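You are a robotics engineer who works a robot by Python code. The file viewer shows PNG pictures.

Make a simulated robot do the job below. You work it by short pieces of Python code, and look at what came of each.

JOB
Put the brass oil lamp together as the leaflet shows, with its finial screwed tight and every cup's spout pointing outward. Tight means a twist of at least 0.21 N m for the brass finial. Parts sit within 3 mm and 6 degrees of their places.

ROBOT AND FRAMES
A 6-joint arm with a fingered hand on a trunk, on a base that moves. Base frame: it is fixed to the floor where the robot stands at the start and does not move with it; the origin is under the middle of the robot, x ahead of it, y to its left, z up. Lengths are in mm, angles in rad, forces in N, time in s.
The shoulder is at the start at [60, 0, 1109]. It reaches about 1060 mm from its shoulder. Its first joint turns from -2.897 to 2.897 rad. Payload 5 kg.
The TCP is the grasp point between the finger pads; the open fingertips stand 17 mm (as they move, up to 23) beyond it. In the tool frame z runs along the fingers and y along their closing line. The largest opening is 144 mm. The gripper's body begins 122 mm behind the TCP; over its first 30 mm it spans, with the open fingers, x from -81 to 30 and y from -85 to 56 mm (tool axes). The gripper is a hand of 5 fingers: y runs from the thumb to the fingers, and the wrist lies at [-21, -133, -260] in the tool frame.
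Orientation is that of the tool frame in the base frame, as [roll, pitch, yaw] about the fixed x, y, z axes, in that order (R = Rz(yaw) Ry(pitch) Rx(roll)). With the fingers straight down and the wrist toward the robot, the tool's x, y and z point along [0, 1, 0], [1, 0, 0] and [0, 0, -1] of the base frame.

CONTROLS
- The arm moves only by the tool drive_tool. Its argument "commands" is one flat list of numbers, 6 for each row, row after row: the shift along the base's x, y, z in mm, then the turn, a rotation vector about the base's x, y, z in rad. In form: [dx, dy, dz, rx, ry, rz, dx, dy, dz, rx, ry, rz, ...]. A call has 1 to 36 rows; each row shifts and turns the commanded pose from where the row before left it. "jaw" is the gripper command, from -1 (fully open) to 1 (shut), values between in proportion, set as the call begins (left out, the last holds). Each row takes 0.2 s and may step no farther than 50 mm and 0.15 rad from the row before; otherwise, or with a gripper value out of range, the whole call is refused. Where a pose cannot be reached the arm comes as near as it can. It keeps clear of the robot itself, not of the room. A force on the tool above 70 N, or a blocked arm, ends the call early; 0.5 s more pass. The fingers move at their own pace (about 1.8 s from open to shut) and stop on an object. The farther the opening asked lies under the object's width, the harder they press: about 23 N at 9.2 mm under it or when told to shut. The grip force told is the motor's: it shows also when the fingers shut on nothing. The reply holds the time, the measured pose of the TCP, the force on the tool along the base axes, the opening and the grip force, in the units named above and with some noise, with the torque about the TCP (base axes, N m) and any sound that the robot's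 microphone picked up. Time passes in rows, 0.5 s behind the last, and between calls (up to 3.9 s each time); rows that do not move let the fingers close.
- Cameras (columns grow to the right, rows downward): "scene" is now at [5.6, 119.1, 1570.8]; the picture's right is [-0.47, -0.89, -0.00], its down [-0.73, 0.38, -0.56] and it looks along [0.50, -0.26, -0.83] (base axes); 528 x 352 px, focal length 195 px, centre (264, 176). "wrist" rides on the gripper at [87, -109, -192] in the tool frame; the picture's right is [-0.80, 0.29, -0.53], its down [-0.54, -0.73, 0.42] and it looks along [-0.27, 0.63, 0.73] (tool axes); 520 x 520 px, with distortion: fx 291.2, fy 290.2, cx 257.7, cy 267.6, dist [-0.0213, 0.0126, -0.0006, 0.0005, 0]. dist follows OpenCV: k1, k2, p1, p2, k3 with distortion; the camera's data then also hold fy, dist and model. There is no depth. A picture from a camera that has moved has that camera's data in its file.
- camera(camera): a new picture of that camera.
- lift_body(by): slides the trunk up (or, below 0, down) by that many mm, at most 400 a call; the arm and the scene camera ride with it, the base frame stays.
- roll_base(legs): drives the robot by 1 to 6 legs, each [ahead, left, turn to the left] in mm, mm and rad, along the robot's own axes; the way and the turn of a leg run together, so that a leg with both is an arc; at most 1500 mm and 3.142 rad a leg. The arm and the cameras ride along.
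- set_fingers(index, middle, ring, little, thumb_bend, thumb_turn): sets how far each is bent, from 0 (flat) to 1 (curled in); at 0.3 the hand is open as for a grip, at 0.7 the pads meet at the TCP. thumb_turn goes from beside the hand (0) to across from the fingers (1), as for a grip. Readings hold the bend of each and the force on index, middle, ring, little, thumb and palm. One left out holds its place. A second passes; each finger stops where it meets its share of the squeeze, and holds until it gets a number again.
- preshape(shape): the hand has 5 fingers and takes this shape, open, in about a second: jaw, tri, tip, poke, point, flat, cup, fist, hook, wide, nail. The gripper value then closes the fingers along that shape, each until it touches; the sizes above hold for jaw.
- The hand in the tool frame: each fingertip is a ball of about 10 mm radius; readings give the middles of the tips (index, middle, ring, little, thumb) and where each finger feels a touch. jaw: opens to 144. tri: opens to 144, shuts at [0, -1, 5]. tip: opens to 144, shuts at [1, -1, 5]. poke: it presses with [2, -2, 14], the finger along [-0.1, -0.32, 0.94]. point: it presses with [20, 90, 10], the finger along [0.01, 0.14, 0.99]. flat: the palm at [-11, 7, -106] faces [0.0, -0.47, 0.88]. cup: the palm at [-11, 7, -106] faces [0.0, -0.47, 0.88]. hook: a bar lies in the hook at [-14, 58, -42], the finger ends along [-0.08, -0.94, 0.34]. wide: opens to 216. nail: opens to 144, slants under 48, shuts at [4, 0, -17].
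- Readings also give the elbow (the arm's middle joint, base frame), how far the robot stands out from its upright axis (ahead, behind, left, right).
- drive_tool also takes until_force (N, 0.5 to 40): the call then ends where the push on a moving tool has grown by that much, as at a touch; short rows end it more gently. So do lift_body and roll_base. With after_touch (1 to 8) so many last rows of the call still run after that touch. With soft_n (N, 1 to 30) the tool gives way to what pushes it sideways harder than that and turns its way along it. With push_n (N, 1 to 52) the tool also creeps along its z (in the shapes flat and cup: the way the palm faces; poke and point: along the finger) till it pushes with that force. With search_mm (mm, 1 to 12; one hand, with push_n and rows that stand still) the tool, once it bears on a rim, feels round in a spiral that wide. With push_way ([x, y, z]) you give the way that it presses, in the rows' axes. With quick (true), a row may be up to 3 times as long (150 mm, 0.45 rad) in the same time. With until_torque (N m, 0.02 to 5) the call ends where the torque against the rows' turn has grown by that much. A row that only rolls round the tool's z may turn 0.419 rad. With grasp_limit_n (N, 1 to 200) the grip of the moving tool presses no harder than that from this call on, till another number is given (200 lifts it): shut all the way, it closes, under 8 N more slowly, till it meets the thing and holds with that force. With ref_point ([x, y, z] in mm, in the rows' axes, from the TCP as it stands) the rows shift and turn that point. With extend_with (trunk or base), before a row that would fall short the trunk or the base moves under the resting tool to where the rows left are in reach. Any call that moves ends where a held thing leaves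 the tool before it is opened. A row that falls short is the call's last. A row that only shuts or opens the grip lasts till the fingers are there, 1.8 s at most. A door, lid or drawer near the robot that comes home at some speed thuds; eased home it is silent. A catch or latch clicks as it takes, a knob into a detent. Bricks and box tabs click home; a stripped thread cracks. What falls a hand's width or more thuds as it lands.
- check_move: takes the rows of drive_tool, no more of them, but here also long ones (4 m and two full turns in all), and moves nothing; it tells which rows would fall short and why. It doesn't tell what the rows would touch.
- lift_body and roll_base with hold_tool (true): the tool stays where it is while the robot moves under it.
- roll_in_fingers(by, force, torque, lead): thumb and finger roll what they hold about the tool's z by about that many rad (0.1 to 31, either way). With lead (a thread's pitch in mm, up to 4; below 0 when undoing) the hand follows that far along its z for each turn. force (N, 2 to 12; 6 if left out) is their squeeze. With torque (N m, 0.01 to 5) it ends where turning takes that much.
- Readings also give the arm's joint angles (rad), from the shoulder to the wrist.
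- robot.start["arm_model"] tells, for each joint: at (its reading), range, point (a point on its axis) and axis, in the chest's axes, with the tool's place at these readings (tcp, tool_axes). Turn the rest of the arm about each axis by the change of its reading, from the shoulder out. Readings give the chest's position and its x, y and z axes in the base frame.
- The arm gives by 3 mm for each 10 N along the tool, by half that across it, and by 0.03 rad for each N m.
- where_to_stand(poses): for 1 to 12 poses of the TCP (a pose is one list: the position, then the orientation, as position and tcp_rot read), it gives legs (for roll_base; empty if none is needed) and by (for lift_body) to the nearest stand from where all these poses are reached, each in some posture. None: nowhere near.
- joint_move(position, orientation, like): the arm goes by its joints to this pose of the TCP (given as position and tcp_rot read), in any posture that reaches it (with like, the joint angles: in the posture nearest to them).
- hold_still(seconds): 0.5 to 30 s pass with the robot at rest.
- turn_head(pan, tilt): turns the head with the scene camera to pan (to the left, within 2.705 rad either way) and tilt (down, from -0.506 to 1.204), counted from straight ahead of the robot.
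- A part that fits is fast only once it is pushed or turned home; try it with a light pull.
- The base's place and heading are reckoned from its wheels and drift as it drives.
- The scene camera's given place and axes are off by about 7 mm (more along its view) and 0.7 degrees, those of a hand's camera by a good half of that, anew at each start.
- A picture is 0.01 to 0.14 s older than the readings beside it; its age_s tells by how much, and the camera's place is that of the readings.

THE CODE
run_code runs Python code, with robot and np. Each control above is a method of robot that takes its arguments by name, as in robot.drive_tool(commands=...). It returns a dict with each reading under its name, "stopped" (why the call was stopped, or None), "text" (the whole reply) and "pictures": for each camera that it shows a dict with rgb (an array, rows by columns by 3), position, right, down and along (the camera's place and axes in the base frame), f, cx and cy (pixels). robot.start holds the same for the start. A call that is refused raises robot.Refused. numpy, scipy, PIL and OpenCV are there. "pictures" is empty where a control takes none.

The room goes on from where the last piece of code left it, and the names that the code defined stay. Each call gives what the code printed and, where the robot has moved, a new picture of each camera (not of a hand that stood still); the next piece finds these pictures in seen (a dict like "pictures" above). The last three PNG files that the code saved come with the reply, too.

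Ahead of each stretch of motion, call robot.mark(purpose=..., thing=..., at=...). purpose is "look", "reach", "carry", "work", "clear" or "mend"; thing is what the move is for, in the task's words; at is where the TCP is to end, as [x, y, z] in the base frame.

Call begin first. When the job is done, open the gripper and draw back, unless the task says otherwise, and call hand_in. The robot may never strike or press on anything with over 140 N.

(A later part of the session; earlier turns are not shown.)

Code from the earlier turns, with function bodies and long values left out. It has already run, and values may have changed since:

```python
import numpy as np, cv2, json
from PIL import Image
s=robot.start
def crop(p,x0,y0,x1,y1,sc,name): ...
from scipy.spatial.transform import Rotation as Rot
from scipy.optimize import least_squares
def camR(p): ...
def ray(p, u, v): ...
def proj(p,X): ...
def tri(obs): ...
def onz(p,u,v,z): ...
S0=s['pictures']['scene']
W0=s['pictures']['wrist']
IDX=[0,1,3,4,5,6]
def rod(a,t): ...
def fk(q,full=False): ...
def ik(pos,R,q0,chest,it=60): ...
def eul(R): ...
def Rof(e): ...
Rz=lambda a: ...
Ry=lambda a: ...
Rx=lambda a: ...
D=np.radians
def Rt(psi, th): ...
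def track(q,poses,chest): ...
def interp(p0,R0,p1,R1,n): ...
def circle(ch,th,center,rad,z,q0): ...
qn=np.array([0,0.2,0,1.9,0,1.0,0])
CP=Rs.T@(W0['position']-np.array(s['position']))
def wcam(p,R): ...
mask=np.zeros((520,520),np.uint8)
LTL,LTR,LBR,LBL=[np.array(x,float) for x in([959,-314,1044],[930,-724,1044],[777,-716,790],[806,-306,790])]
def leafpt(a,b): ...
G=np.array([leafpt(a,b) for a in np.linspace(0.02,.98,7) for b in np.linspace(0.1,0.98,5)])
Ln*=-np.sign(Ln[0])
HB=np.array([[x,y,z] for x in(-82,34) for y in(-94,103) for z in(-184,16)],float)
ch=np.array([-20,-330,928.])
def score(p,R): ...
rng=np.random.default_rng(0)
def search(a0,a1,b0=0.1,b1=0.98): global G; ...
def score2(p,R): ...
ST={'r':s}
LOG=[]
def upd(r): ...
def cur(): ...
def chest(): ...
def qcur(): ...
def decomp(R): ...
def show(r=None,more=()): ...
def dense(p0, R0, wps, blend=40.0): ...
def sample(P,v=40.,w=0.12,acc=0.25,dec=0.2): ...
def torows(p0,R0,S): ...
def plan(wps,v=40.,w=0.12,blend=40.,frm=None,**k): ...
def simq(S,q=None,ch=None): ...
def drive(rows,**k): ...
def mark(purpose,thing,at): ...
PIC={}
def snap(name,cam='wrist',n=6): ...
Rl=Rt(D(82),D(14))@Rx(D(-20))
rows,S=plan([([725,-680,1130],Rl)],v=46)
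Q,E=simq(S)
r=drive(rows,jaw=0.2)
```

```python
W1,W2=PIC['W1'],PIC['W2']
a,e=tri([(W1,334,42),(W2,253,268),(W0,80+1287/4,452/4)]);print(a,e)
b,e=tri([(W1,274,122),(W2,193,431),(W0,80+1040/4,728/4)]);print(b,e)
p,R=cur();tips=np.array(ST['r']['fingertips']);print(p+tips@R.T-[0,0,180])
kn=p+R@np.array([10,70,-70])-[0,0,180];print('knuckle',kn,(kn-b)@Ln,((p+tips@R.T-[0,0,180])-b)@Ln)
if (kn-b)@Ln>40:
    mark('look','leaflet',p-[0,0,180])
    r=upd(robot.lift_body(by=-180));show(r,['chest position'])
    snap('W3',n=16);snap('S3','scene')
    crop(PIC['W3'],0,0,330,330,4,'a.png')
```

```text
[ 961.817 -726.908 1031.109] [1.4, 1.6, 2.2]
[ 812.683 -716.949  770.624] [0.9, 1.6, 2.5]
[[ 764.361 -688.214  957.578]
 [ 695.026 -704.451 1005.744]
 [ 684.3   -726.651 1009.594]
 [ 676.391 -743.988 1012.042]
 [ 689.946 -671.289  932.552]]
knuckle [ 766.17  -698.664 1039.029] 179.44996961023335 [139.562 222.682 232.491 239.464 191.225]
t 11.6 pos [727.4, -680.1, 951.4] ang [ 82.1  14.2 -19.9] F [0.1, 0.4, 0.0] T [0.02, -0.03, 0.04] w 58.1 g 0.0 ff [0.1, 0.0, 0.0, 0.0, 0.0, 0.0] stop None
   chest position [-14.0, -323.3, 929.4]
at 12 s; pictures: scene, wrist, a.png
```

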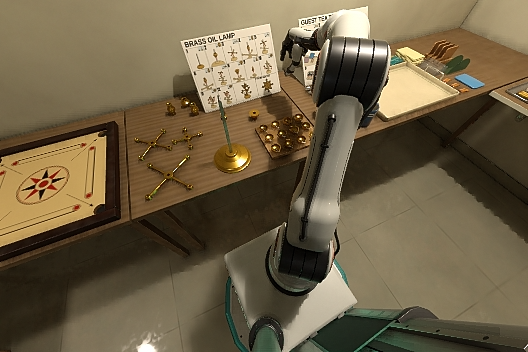

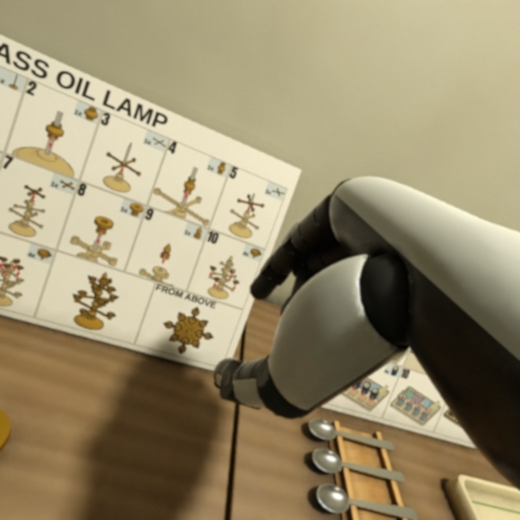

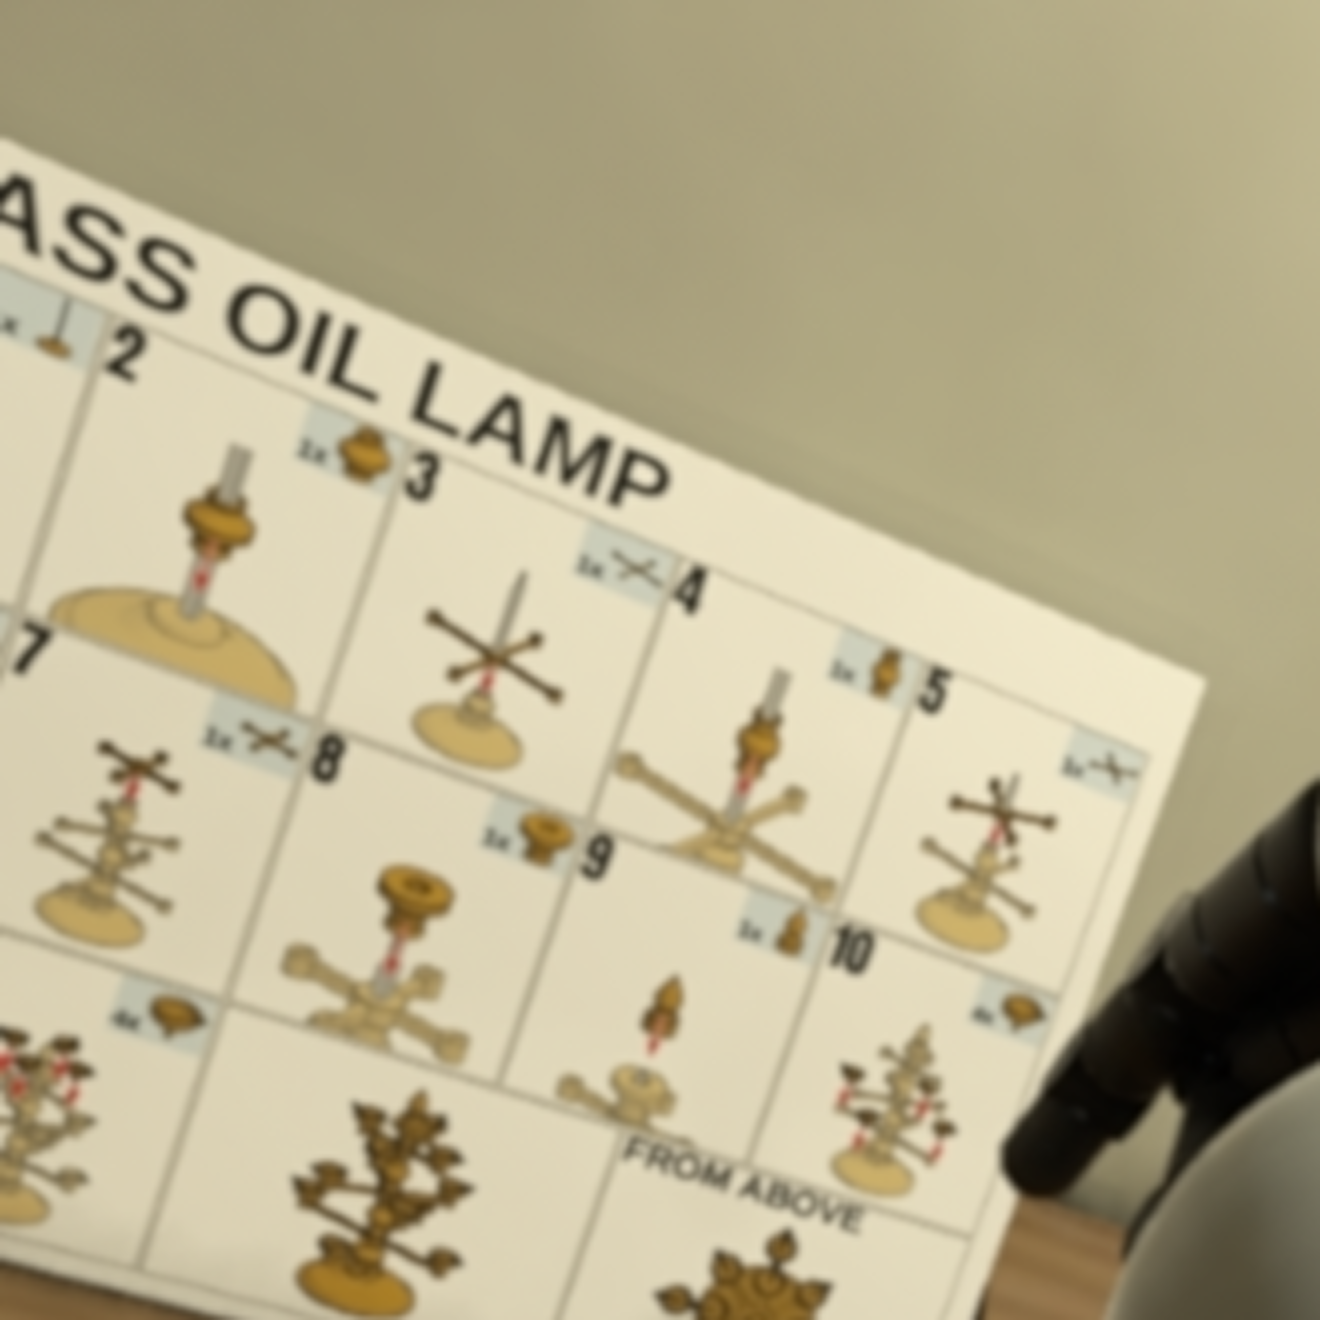

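```python
def deconv(im,sig=1.1,k=0.004):
    im=np.pad(im.astype(np.float32),((16,16),(16,16),(0,0)),mode='reflect')
    fy=np.fft.fftfreq(im.shape[0])[:,None];fx=np.fft.fftfreq(im.shape[1])[None]
    H=np.exp(-2*np.pi**2*sig**2*(fx**2+fy**2));Gf=H*(1+k)/(H*H+k)
    o=np.real(np.fft.ifft2(np.fft.fft2(im,axes=(0,1))*Gf[...,None],axes=(0,1)))
    return o[16:-16,16:-16].astype(np.float32)
def sharp(p):
    if 'sh' not in p: p['sh']=deconv(p['f32'] if 'f32' in p else p['rgb'],1.05,0.006 if 'f32' in p else 0.03) if 'dist' in p else (p['f32'] if 'f32' in p else p['rgb'].astype(np.float32))
    return p['sh']
def u8(x,g=1.): return np.clip(255*(np.clip(x,0,255)/255)**g,0,255).astype(np.uint8)
def rect(p,O,A,B,w,h,sc,g=1.):
    a,b=np.meshgrid((np.arange(int(w*sc))+.5)/sc,(np.arange(int(h*sc))+.5)/sc)
    X=np.array(O)+a.reshape(-1,1)*np.array(A)+b.reshape(-1,1)*np.array(B);u=(proj(p,X)-0.5).astype(np.float32)
    return u8(cv2.remap(sharp(p),u[:,0].reshape(a.shape),u[:,1].reshape(a.shape),cv2.INTER_CUBIC),g)
def save(im,n): Image.fromarray(im).save(n)
W3=PIC['W3']
TR,e=tri([(W1,334,42),(W2,253,268),(W3,302,170)]);print(TR,e)
BR=b;A=np.array([-np.sin(D(4.3)),-np.cos(D(4.3)),0]);B=(BR-TR)/np.linalg.norm(BR-TR)
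save(rect(W3,TR-A*400,A,B,410,310,3.6),'a.png')
save(rect(W3,TR-A*260+B*195,A,B,260,110,6),'b.png')
```

```text
[ 968.422 -726.814 1027.597] [1.2, 0.7, 1.4]
at 12 s; pictures: a.png, b.png
```

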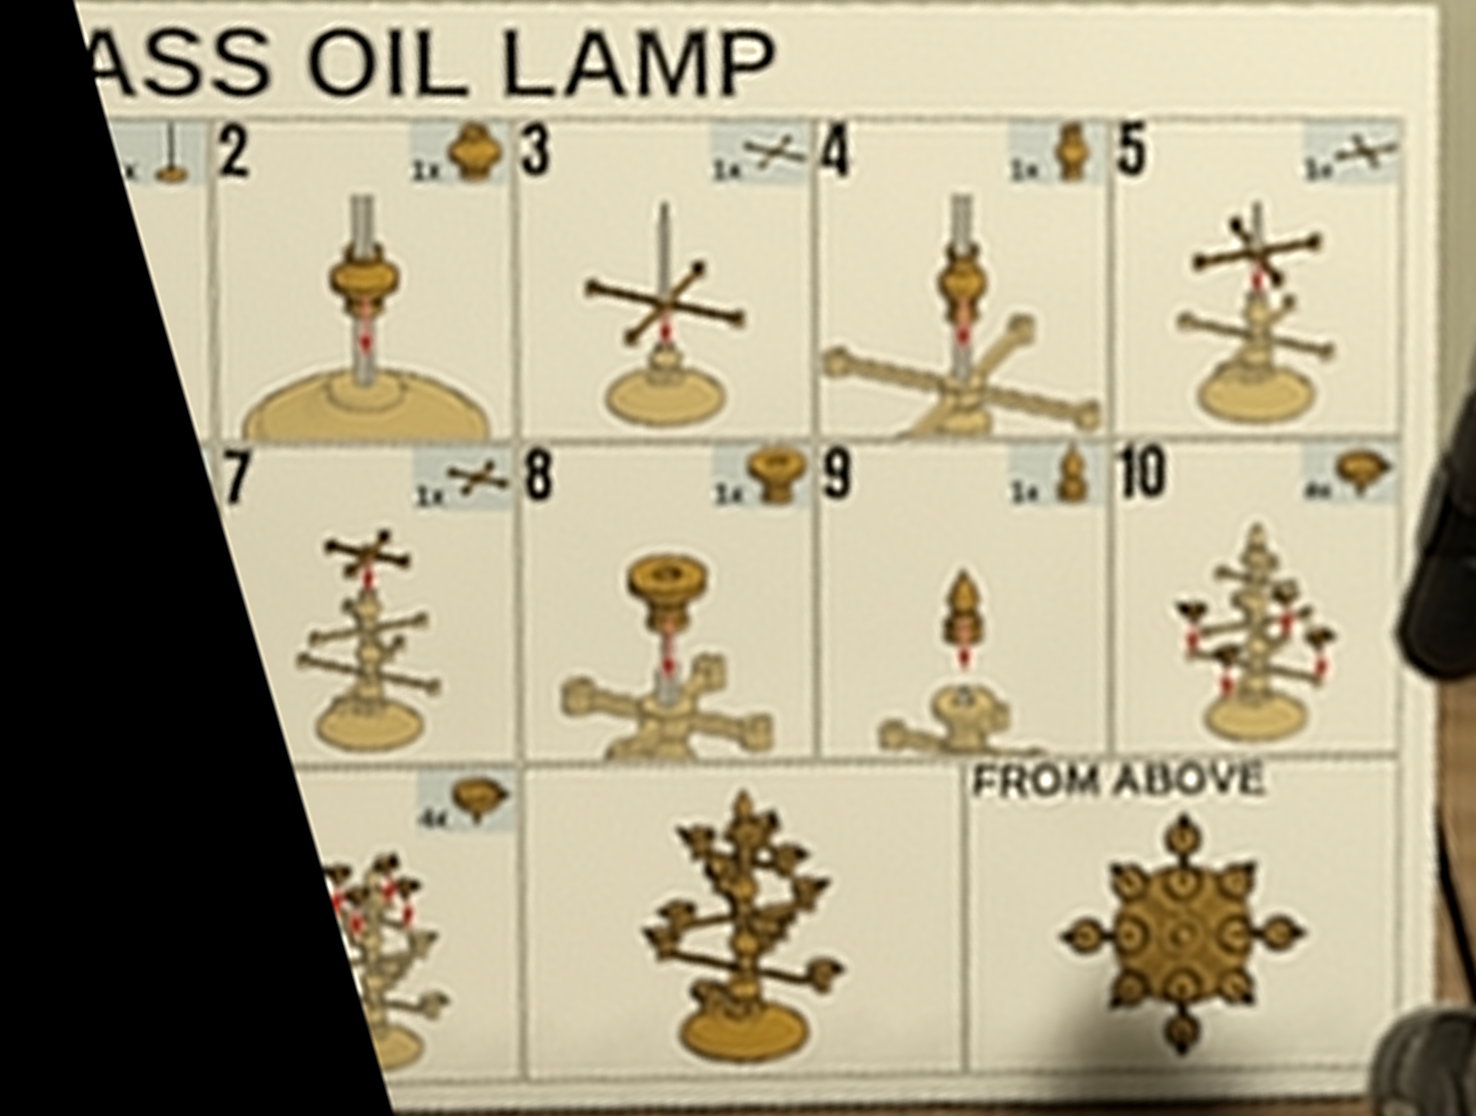

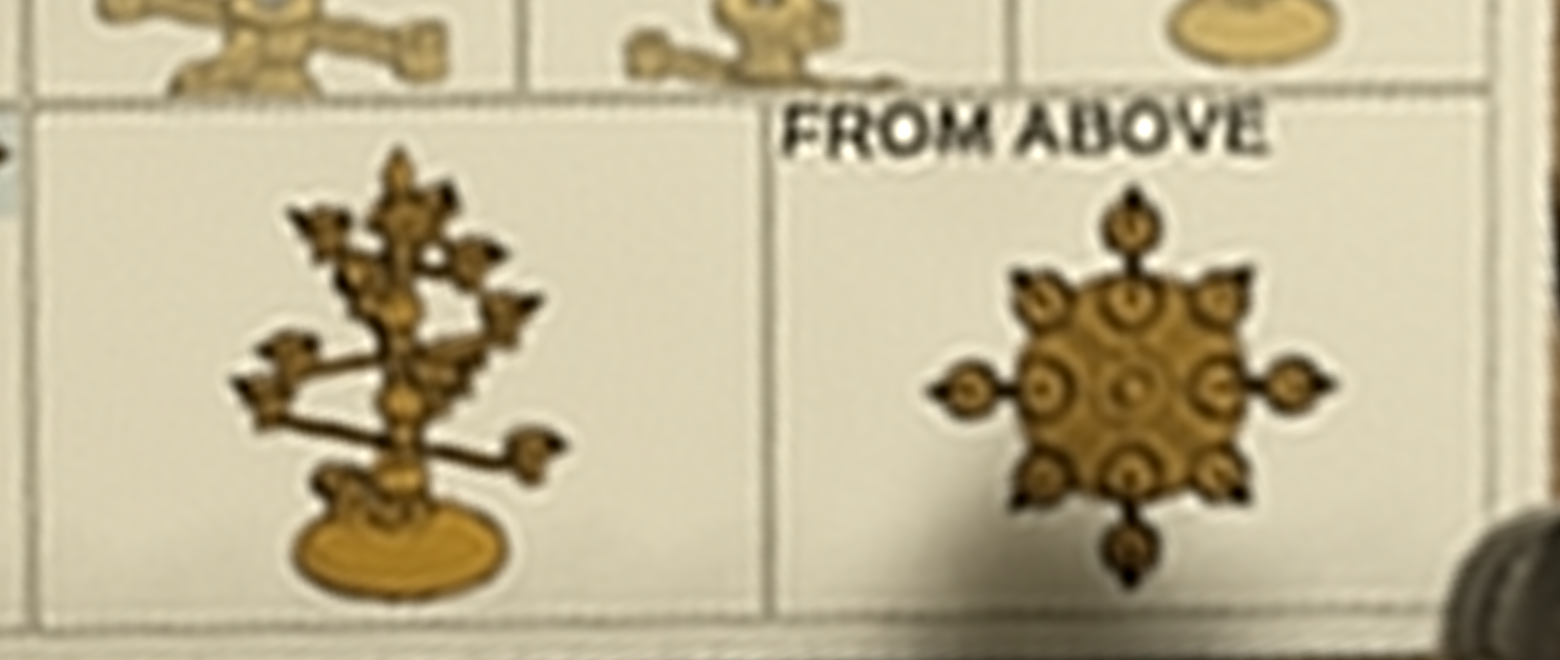

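```python
def crops(p,x0,y0,x1,y1,sc,name=None,g=1.,grid=0):
    c=u8(cv2.resize(np.ascontiguousarray(sharp(p)[y0:y1,x0:x1]),None,fx=sc,fy=sc,interpolation=cv2.INTER_CUBIC),g)
    if grid:
        for x in range((x0//grid+1)*grid,x1,grid):
            cv2.line(c,(int((x-x0)*sc),0),(int((x-x0)*sc),8),(255,255,255),1);cv2.putText(c,str(x),(int((x-x0)*sc)-12,22),0,0.4,(255,255,255),1)
        for y in range((y0//grid+1)*grid,y1,grid):
            cv2.line(c,(0,int((y-y0)*sc)),(8,int((y-y0)*sc)),(255,255,255),1);cv2.putText(c,str(y),(10,int((y-y0)*sc)+4),0,0.4,(255,255,255),1)
    if name:save(c,name)
    return c
crops(PIC['S3'],120,30,320,210,7,'a.png',0.8)
crops(PIC['W1'],60,0,300,190,6,'b.png',0.8)
crops(PIC['S2'],140,70,320,230,7,'c.png',0.8)
```

```text
at 12 s; pictures: a.png, b.png, c.png
```

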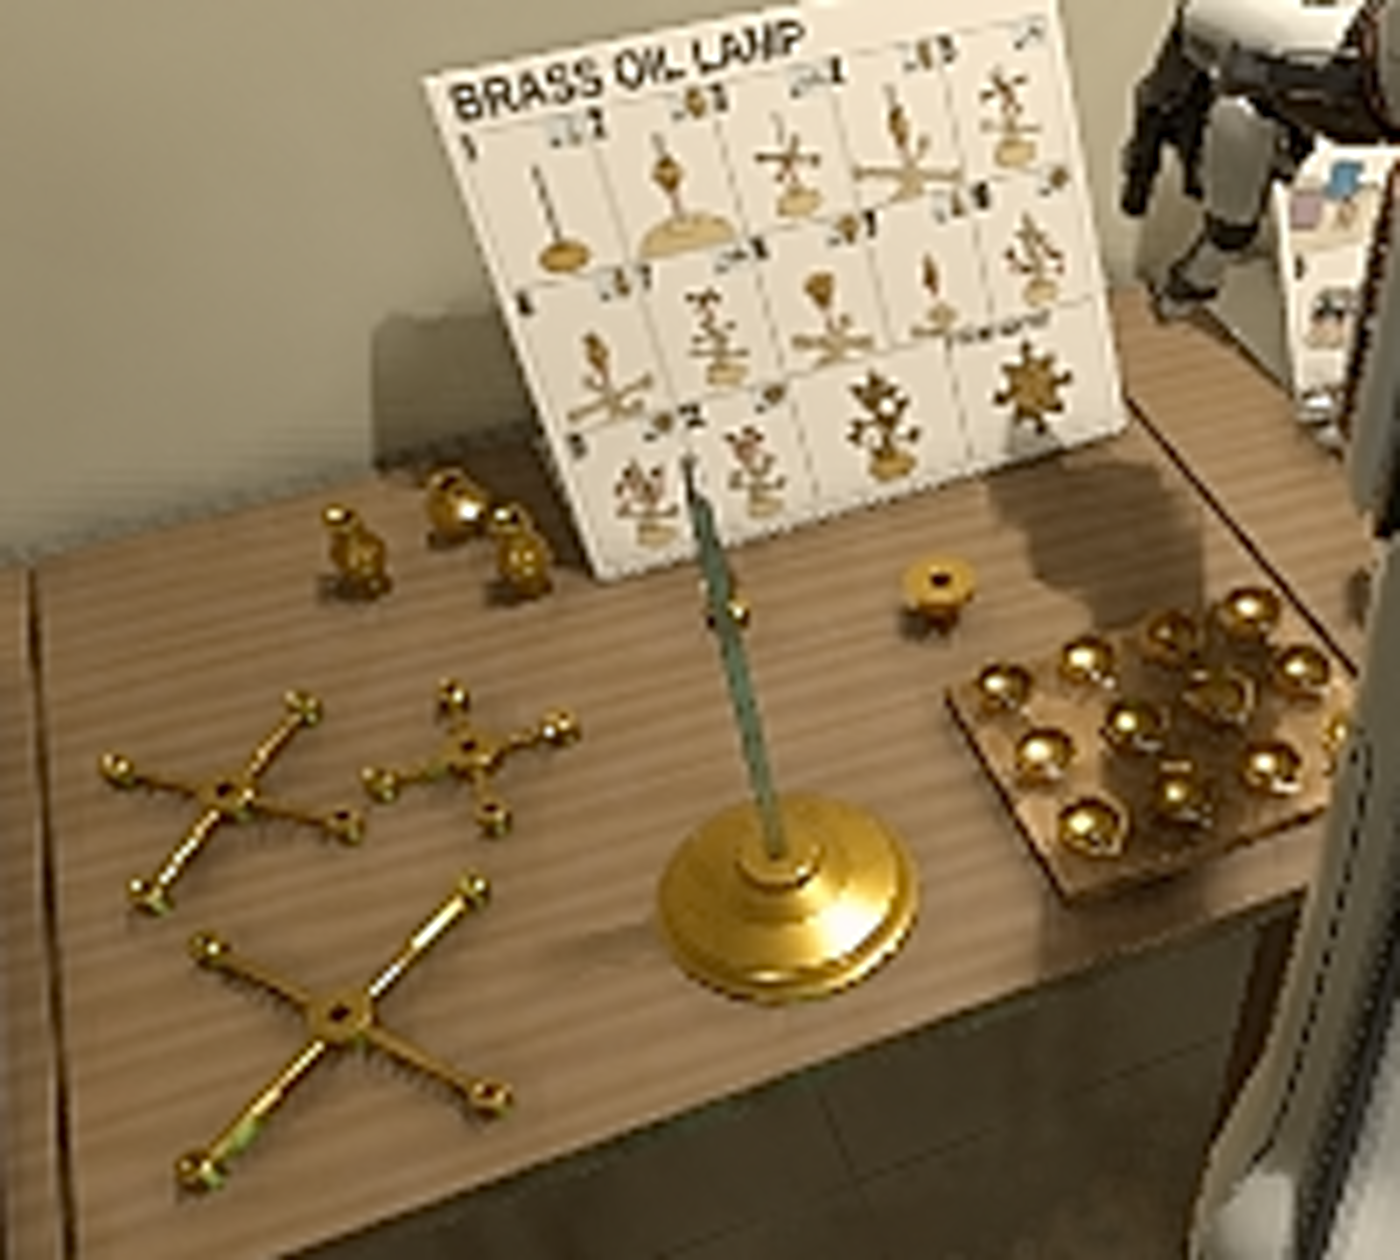

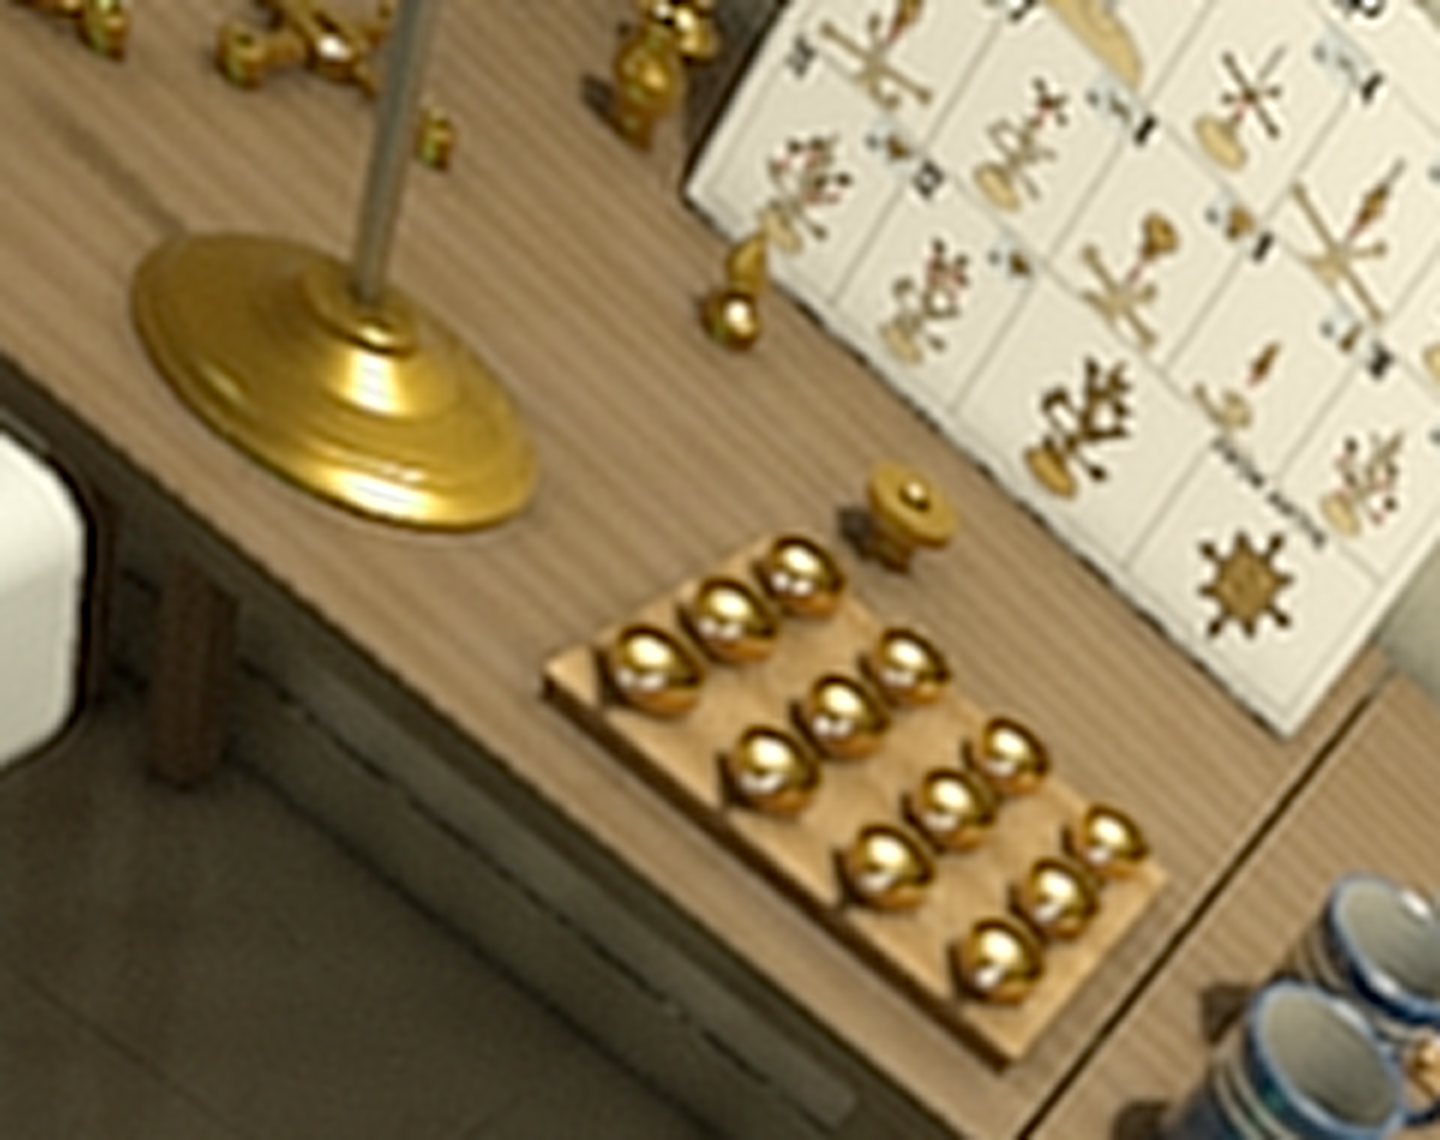

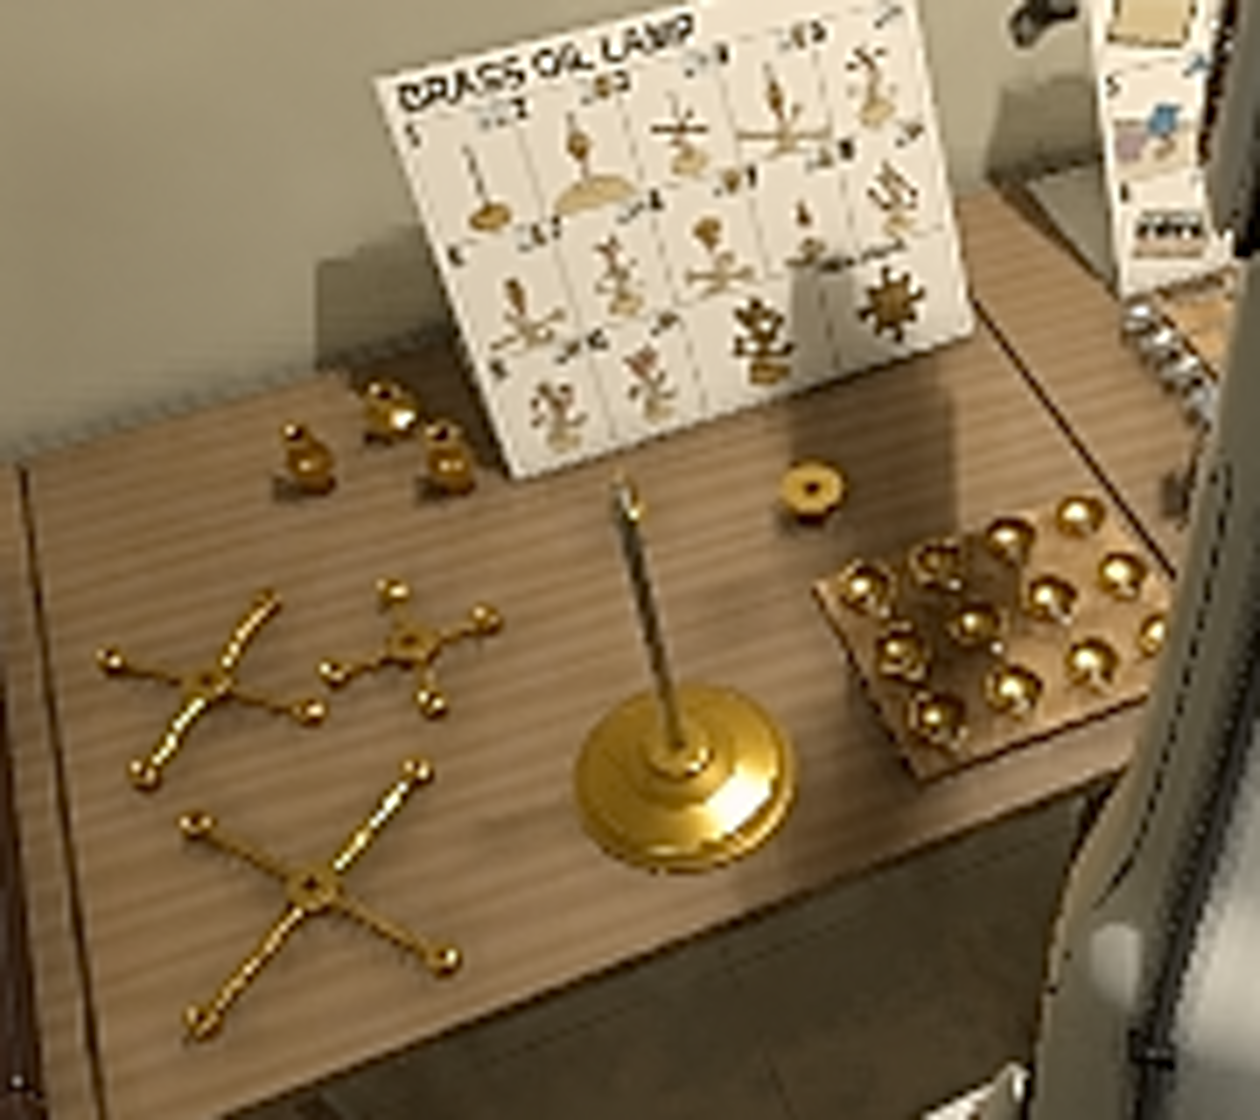

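```python
PIC['S0']=S0;PIC['W0']=W0
OBS={}
def add(pic,x0,y0,sc,d):
    for k,(a,b) in d.items(): OBS.setdefault(k,{})[pic]=(x0+a/sc,y0+b/sc)
add('S3',120,30,7,dict(LTL=(421,77),LBL=(598,582),LBR=(1128,428),rodbot=(775,853),rodtop=(688,462),big=(340,1014),mid=(226,792),small=(469,748),crown=(939,579),trayA=(948,688),trayB=(1068,895),sp1=(337,515),bulb=(446,480),sp3=(505,515),star=(1033,388)))
add('S2',140,70,7,dict(LTL=(372,77),LBL=(515,480),LBR=(975,333),rodbot=(677,745),rodtop=(622,487),big=(311,884),mid=(207,680),small=(412,642),crown=(812,487),trayA=(813,585),trayB=(921,775),sp1=(294,432),bulb=(380,390),sp3=(441,432),star=(891,305)))
add('W1',60,0,6,dict(LBL=(686,192),LBR=(1286,736),rodbot=(367,300),crown=(916,495),trayA=(545,665),trayB=(547,665),star=(1246,585),sp3=(662,15)))
OBS['trayA']['W1']=(60+770/6,535/6)
add('W0',80,0,4,dict(LTL=(933,75),LTR=(1287,452),LBR=(1040,728),LBL=(693,412),rodbot=(592,558),rodtop=(815,200),crown=(853,620),big=(263,310),star=(1020,640),sp1=(612,210),trayB=(697,785)))
add('S0',190,30,6,dict(LTL=(380,220),LTR=(775,125),LBR=(802,440),LBL=(452,553),rodbot=(637,740),rodtop=(684,507),crown=(702,555),big=(358,852),mid=(237,704),small=(397,677),trayA=(710,632),trayB=(822,775),star=(742,415),sp1=(288,512),sp3=(403,510)))
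add('W2',0,0,1,dict(LTR=(253,268),LBR=(193,431),star=(160,397.5)))
add('W3',0,0,1,dict(LTR=(302,170),star=(189.3,329.5)))
CAL=np.zeros(15)
def corr(p,c=None,name=''):
    c=CAL if c is None else c
    if p.get('corr'): p=p['raw']
    k=0 if 'dist' in p else 6
    R=camR(p);pos=np.array(p['position'])+R@c[k:k+3];R=R@Rot.from_rotvec(c[k+3:k+6]).as_matrix()
    if name in('S0','W0'): pos=Rz(c[14])@pos+[c[12],c[13],0];R=Rz(c[14])@R
    o=dict(p);o.update(position=pos,right=R[:,0],down=R[:,1],along=R[:,2],corr=True,raw=p);return o
def C(n):
    sharp(PIC[n]);return corr(PIC[n],name=n)
def bundle(verbose=True):
    global CAL,PT
    names=[k for k in OBS if len(OBS[k])>1];pics=sorted({n for k in names for n in OBS[k]})
    X0=np.array([tri([(C(n),*uv) for n,uv in OBS[k].items()])[0] for k in names])
    sig=np.array([3,3,3,.005,.005,.005,5,5,7,.01,.01,.01,6,6,.006])
    def f(x):
        c=x[:15];X=x[15:].reshape(-1,3);r=[c/sig]
        for n in pics:
            ii=[i for i,k in enumerate(names) if n in OBS[k]]
            r.append(((proj(corr(PIC[n],c,n),X[ii])-np.array([OBS[names[i]][n] for i in ii]))/0.5).ravel())
        return np.concatenate(r)
    o=least_squares(f,np.r_[CAL,X0.ravel()],loss='soft_l1',x_scale='jac');CAL=o.x[:15];X=o.x[15:].reshape(-1,3)
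    cov=np.linalg.inv(o.jac.T@o.jac);sd=np.sqrt(np.diag(cov))
    PT=dict(zip(names,X));print('CAL',CAL[:3],CAL[3:6]*1000,'sd',sd[:3],sd[3:6]*1000,'\n scene',CAL[6:9],CAL[9:12]*1000,CAL[12:])
    if verbose:
        for i,k in enumerate(names): print(k,X[i].round(1),sd[15+3*i:18+3*i].round(1),{n:round(float(np.linalg.norm(proj(C(n),X[i])[0]-uv)),1) for n,uv in OBS[k].items()})
bundle()
```

```text
CAL [0.685 0.043 1.031] [-0.808 -3.338 -3.55 ] sd [2.711 2.714 3.097] [2.034 2.262 2.071] 
 scene [-3.776  0.115 -5.859] [-13.774 -16.236  -1.834] [ 0.509 -0.232  0.001]
LTL [ 987.1 -304.4 1027.9] [6.8 3.4 3.8] {'S3': 0.2, 'S2': 0.3, 'W0': 0.2, 'S0': 0.1}
LBL [ 834.8 -295.6  767.1] [5.6 3.4 4.4] {'S3': 0.4, 'S2': 0.2, 'W1': 0.2, 'W0': 0.4, 'S0': 0.2}
LBR [ 815.5 -716.7  765.2] [3.7 3.1 3.9] {'S3': 0.0, 'S2': 0.1, 'W1': 0.4, 'W0': 0.1, 'S0': 0.4, 'W2': 0.1}
rodbot [ 511.8 -307.6  801.2] [4.6 3.3 4.1] {'S3': 0.5, 'S2': 0.4, 'W1': 0.2, 'W0': 0.4, 'S0': 0.7}
rodtop [ 507.6 -308.2 1052.4] [4.9 3.1 3.4] {'S3': 0.2, 'S2': 0.4, 'W0': 0.2, 'S0': 0.3}
big [534.2 -54.1 779.4] [5.6 3.7 4.6] {'S3': 0.3, 'S2': 0.3, 'W0': 0.0, 'S0': 0.0}
mid [740.9 -26.6 773. ] [8.5 3.9 7.6] {'S3': 0.1, 'S2': 0.2, 'S0': 0.2}
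small [ 701.8 -170.8  776.6] [8.5 3.7 8.1] {'S3': 0.2, 'S2': 0.1, 'S0': 0.5}
crown [ 688.5 -495.2  795.4] [4.9 3.3 4.1] {'S3': 0.1, 'S2': 0.1, 'W1': 0.4, 'W0': 0.3, 'S0': 0.1}
trayA [ 613.  -459.4  773.9] [5.  3.4 4.3] {'S3': 0.9, 'S2': 0.3, 'W1': 0.3, 'S0': 0.2}
trayB [ 423.4 -447.8  776. ] [4.6 3.3 4.6] {'S3': 0.4, 'S2': 0.5, 'W1': 0.6, 'W0': 0.8, 'S0': 0.5}
sp1 [ 905.8 -150.8  822.1] [7.9 3.7 5. ] {'S3': 0.4, 'S2': 0.2, 'W0': 0.5, 'S0': 0.4}
bulb [ 958.3 -226.9  793.2] [25.   4.  17.4] {'S3': 0.2, 'S2': 0.2}
sp3 [ 855.6 -252.8  820. ] [5.7 3.5 4.4] {'S3': 0.4, 'S2': 0.2, 'W1': 0.4, 'S0': 0.3}
star [ 842.8 -647.4  803.5] [3.9 2.9 3.8] {'S3': 0.1, 'S2': 0.3, 'W1': 0.4, 'W0': 0.1, 'S0': 0.3, 'W2': 1.0, 'W3': 0.3}
LTR [ 972.6 -727.4 1024.3] [4.3 2.9 3. ] {'W0': 0.4, 'S0': 0.5, 'W2': 0.4, 'W3': 0.2}
at 12 s; pictures: none, as the robot has not moved
```

```python
ZT=763.
S3c=C('S3')
def s3(a,b,z): return onz(S3c,120+a/7,30+b/7,z)
for nm,c,ends in [('big',(340,1014),[(207,943),(473,886),(490,1096),(197,1168)]),('mid',(226,792),[(114,767),(302,705),(344,823),(148,893)]),('small',(469,748),[(453,692),(557,727),(492,817),(380,779)])]:
    c=s3(*c,779);E_=np.array([s3(*e,779)-c for e in ends]);print(nm,c,np.linalg.norm(E_,axis=1),np.degrees(np.arctan2(E_[:,1],E_[:,0])))
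print('bulb',s3(446,480,803),s3(458,510,783),'wall',s3(30,570,ZT),s3(375,470,ZT),'edge',s3(280,1258,ZT),s3(1300,890,ZT),'fin',s3(730,612,772))
def seg(a,b,r,n=None):
    a,b=np.array(a,float),np.array(b,float);n=n or max(2,int(np.linalg.norm(b-a)/(0.7*r))+1)
    return [np.r_[a+(b-a)*t,r] for t in np.linspace(0,1,n)]
def hand(w=50):
    h=w/2+10;H=[]
    pip=[8,min(82,38+0.75*h),-52]
    H+=seg([0,h,5.5],[3,h+14,-20],10)+seg([3,h+14,-20],pip,11)+seg(pip,[14,45,-105],13)
    H+=seg([0,-h,4],[0,-h-14,-28],11)+seg([0,-h-14,-28],[0,-52-0.25*h,-62],14)+seg([0,-52-0.25*h,-62],[0,-50,-120],24)
    for x,z in((-15,-38),(-39,-45),(-61,-57)):
        H+=seg([x,45,-105],[x,28,z],12)+seg([x,28,z],[x+2,-10,z-14],11)+seg([x+2,-10,z-14],[x+4,-8,z-30],11)
    for x in(6,-25,-57):
        H+=seg([x,33,-120],[x,-50,-160],25)
    H+=seg([-21,-45,-150],[-21,-91,-204],44)+[np.r_[CP,28]]+seg(CP,[-21,-110,-228],22)
    return np.array(H)
def body(p,R,q,ch,w=50):
    H=hand(w);Hs=np.c_[p+H[:,:3]@R.T,H[:,3]]
    T,P,A=fk(q,True);P=P+ch
    e2=P[3]-A[3]*137
    Ar=np.array(seg(P[1],P[2],58)+seg(e2,P[4],47)+seg(P[4],P[5],46)+[np.r_[P[2],75]])
    return Hs,Ar
def dseg(X,a,b):
    a,b=np.array(a,float),np.array(b,float);t=np.clip((X-a)@(b-a)/((b-a)@(b-a)+1e-9),0,1);return np.linalg.norm(X-a-t[:,None]*(b-a),axis=1)
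def drect(X,O,A,B):
    la,lb=np.linalg.norm(A),np.linalg.norm(B);a=np.clip((X-O)@A/la**2,0,1);b=np.clip((X-O)@B/lb**2,0,1)
    return np.linalg.norm(X-O-a[:,None]*A-b[:,None]*B,axis=1)
OB={'rod':([510,-308,800],[510,-308,1047],6),'sp1':([906,-151,770],[906,-151,810],14),'sp3':([856,-253,770],[856,-253,810],14),'bulb':([940,-228,780],[940,-228,786],20),'fin':([757,-368,770],[757,-368,805],12),'crown':([688,-495,775],[688,-495,785],21)}
def clear(p,R,q,ch,w=50,skip=()):
    Hs,Ar=body(p,R,q,ch,w);Sx=np.vstack([Hs,Ar]);o={}
    for k,(a,b,r) in OB.items():
        if k not in skip:
            k0=k.split(':')[0];o[k0]=min(o.get(k0,999),(dseg(Sx[:,:3],a,b)-r-Sx[:,3]).min())
    o['leaf']=(drect(Sx[:,:3],PT['LBL'],PT['LBR']-PT['LBL'],PT['LTL']-PT['LBL'])-Sx[:,3]).min()
    o['wall']=(1040+0.046*Sx[:,1]-Sx[:,0]-Sx[:,3]).min()
    o['table']=(Hs[:,2]-Hs[:,3]-ZT).min()
    return o
def fmt(o,lim=60): return {k:int(round(v)) for k,v in o.items() if v<lim}
qn2=np.array([0,0.6,0,1.4,-0.5,1.0,0.5])
for base in[(85,-50),(85,-130),(100,-200)]:
    ch=np.array([*base,929.]);print(base)
    for nm,p,pss in[('bulb',[940,-228,779+5],(-20,-32,-45)),('rod',[510,-308,1080],(-45,0,45,90)),('rod',[510,-308,825],(-45,0,45,90)),('big',[534,-54,780],(-20,25,70))]:
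        for ps in pss:
            R=Rt(D(ps),D(22));q,e,sv=ik(p,R,qn2,ch,200);print('  ',nm,ps,q[IDX].round(2),round(e),fmt(clear(np.array(p),R,q,ch,55,('bulb',))))
```

```text
big [533.768 -54.879 779.   ] [102.29  104.549 107.606 105.794] [  33.892  -58.25  -146.593  125.842]
mid [734.014 -27.863 779.   ] [80.645 79.792 84.432 82.062] [  46.927  -45.829 -135.343  138.189]
small [ 700.477 -171.111  779.   ] [55.    55.342 63.99  56.105] [ -4.188 -98.436 177.457  90.307]
bulb [ 942.674 -227.203  803.   ] [ 935.395 -226.901  783.   ] wall [1044.872   65.006  763.   ] [1045.133 -183.992  763.   ] edge [411.86    7.797 763.   ] [ 370.982 -578.062  763.   ] fin [ 751.96  -364.536  772.   ]
(85, -50)
   bulb -20 [ 0.02  1.02  0.8  -1.22  1.55  1.78] 0 {'sp1': 9, 'sp3': 0, 'leaf': 14, 'wall': 20, 'table': 6}
   bulb -32 [ 0.    1.31  0.27 -1.39  1.99  1.58] 2 {'sp1': 17, 'sp3': 10, 'leaf': 14, 'wall': 0, 'table': 6}
   bulb -45 [ 0.    1.44  0.03 -1.51  2.3   1.55] 43 {'sp1': 2, 'sp3': 13, 'leaf': 20, 'wall': -18, 'table': 6}
   rod -45 [ 0.22 -0.19  1.78 -1.39  1.99  1.6 ] 0 {'rod': 31}
   rod 0 [ 0.47 -0.49  2.03 -0.82  1.21  1.02] 0 {'rod': 31}
   rod 45 [ 0.93 -0.39  1.96  0.16  1.16 -0.47] 0 {'rod': 31}
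   rod 90 [ 1.02 -0.03  1.62  0.17  1.81 -1.5 ] 0 {'rod': 31}
   rod -45 [ 0.21 -0.    2.24 -1.2   1.36  2.33] 0 {'rod': 14, 'table': 47}
   rod 0 [ 0.47 -0.31  2.54 -1.14  0.57  1.89] 0 {'rod': 14, 'table': 47}
   rod 45 [ 0.93 -0.21  2.45  0.88  0.54 -0.99] 0 {'rod': 14, 'table': 47}
   rod 90 [ 1.02  0.15  2.07  0.53  1.24 -1.74] 0 {'rod': 14, 'table': 47}
   big -20 [-0.46  0.02  2.35 -1.15  1.4   2.55] 0 {'table': 2}
   big 25 [-0.29 -0.38  2.57 -1.31  0.77  2.22] 107 {'table': 2}
   big 70 [ 0.3  -0.39  2.57  1.08  0.35 -0.96] 111 {'table': 2}
(85, -130)
   bulb -20 [-0.09  1.04  0.77 -1.25  1.65  1.81] 0 {'sp1': 9, 'sp3': 0, 'leaf': 14, 'wall': 20, 'table': 6}
   bulb -32 [-0.1   1.32  0.25 -1.43  2.09  1.6 ] 46 {'sp1': 17, 'sp3': 10, 'leaf': 14, 'wall': 0, 'table': 6}
   bulb -45 [-0.1   1.44  0.03 -1.54  2.4   1.57] 48 {'sp1': 2, 'sp3': 13, 'leaf': 20, 'wall': -18, 'table': 6}
   rod -45 [ 0.01 -0.21  1.8  -1.49  2.2   1.64] 0 {'rod': 31}
   rod 0 [ 0.18 -0.57  2.07 -1.02  1.43  1.21] 0 {'rod': 31}
   rod 45 [ 0.73 -0.56  2.07  0.03  1.13 -0.22] 0 {'rod': 31}
   rod 90 [ 0.91 -0.21  1.8   0.21  1.71 -1.37] 0 {'rod': 31}
   rod -45 [ 0.   -0.03  2.27 -1.17  1.51  2.4 ] 0 {'rod': 14, 'table': 47}
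   rod 0 [ 0.18 -0.41  2.57 -1.19  0.82  2.01] 32 {'rod': 14, 'table': 47}
   rod 45 [ 0.73 -0.41  2.57  0.75  0.42 -0.65] 32 {'rod': 14, 'table': 47}
   rod 90 [ 0.91 -0.02  2.27  0.62  1.14 -1.67] 0 {'rod': 14, 'table': 47}
   big -20 [-0.64  0.13  2.22 -1.1   1.53  2.59] 0 {'table': 2}
   big 25 [-0.58 -0.24  2.57 -1.31  0.96  2.36] 32 {'table': 2}
   big 70 [-0.05 -0.45  2.57  0.37  0.13  0.11] 139 {'table': 2}
(100, -200)
   bulb -20 [-0.19  1.01  0.82 -1.27  1.72  1.87] 0 {'sp1': 9, 'sp3': 0, 'leaf': 14, 'wall': 20, 'table': 6}
   bulb -32 [-0.19  1.35  0.19 -1.51  2.23  1.57] 1 {'sp1': 17, 'sp3': 10, 'leaf': 14, 'wall': 0, 'table': 6}
   bulb -45 [-0.19  1.42  0.06 -1.58  2.48  1.6 ] 46 {'sp1': 2, 'sp3': 13, 'leaf': 20, 'wall': -18, 'table': 6}
   rod -45 [-0.19 -0.24  1.83 -1.59  2.42  1.64] 0 {'rod': 31}
   rod 0 [-0.1  -0.62  2.11 -1.2   1.67  1.33] 0 {'rod': 31}
   rod 45 [ 0.52 -0.72  2.16 -0.15  1.15  0.04] 0 {'rod': 31}
   rod 90 [ 0.81 -0.39  1.95  0.22  1.65 -1.25] 0 {'rod': 31}
   rod -45 [-0.19 -0.05  2.29 -1.13  1.63  2.48] 0 {'rod': 14, 'table': 47}
   rod 0 [-0.1  -0.48  2.57 -1.21  1.06  2.09] 64 {'rod': 14, 'table': 47}
   rod 45 [ 0.52 -0.67  2.57  0.28  0.41 -0.02] 138 {'rod': 14, 'table': 47}
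   rod 90 [ 0.81 -0.2   2.45  0.67  1.06 -1.59] 0 {'rod': 14, 'table': 47}
   big -20 [-0.79  0.21  2.12 -1.05  1.63  2.63] 0 {'table': 2}
   big 25 [-0.8  -0.13  2.52 -1.27  1.11  2.43] 0 {'table': 2}
   big 70 [-0.37 -0.45  2.57 -1.02  0.24  1.67] 141 {'table': 2}
at 12 s; pictures: none, as the robot has not moved
```

```python
p,R=cur();ch=chest();q=qcur()
for t in np.linspace(0,1,6):
    d=np.array([108,282,0])*t;print(fmt(clear(p+d,R,q,ch+d,58),120))
c=wcam(p+d,R);print(proj(c,[PT['LTL'],PT['LBL'],[940,-228,783],[856,-253,790],[906,-151,790],[755,-366,780]]))
mark('look','leaflet',p+d)
r=upd(robot.roll_base(legs=[[108,282,0]]));show(r,['chest position','robot x, y, heading'])
snap('W4',n=12);snap('S4','scene')
crops(PIC['W4'],0,0,520,520,2.6,'a.png')
```

```text
{}
{'leaf': 116}
{'leaf': 99}
{'leaf': 83}
{'rod': 113, 'leaf': 66}
{'rod': 86, 'fin': 116, 'leaf': 50}
[[192.108 145.479]
 [ 97.855 421.97 ]
 [ 75.379 322.621]
 [ 64.095 384.014]
 [-16.24  324.279]
 [148.938 521.057]]
t 13.7 pos [833.6, -401.4, 949.9] ang [ 82.   14.2 -19.9] F [0.0, -0.6, 0.1] T [0.0, 0.02, 0.04] w 58.1 g 0.1 ff [0.1, 0.1, 0.0, 0.0, 0.1, 0.1] stop None
   chest position [94.7, -42.7, 928.9]
   robot x, y, heading [90.1, -42.8, -0.007]
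at 14 s; pictures: scene, wrist, a.png
```

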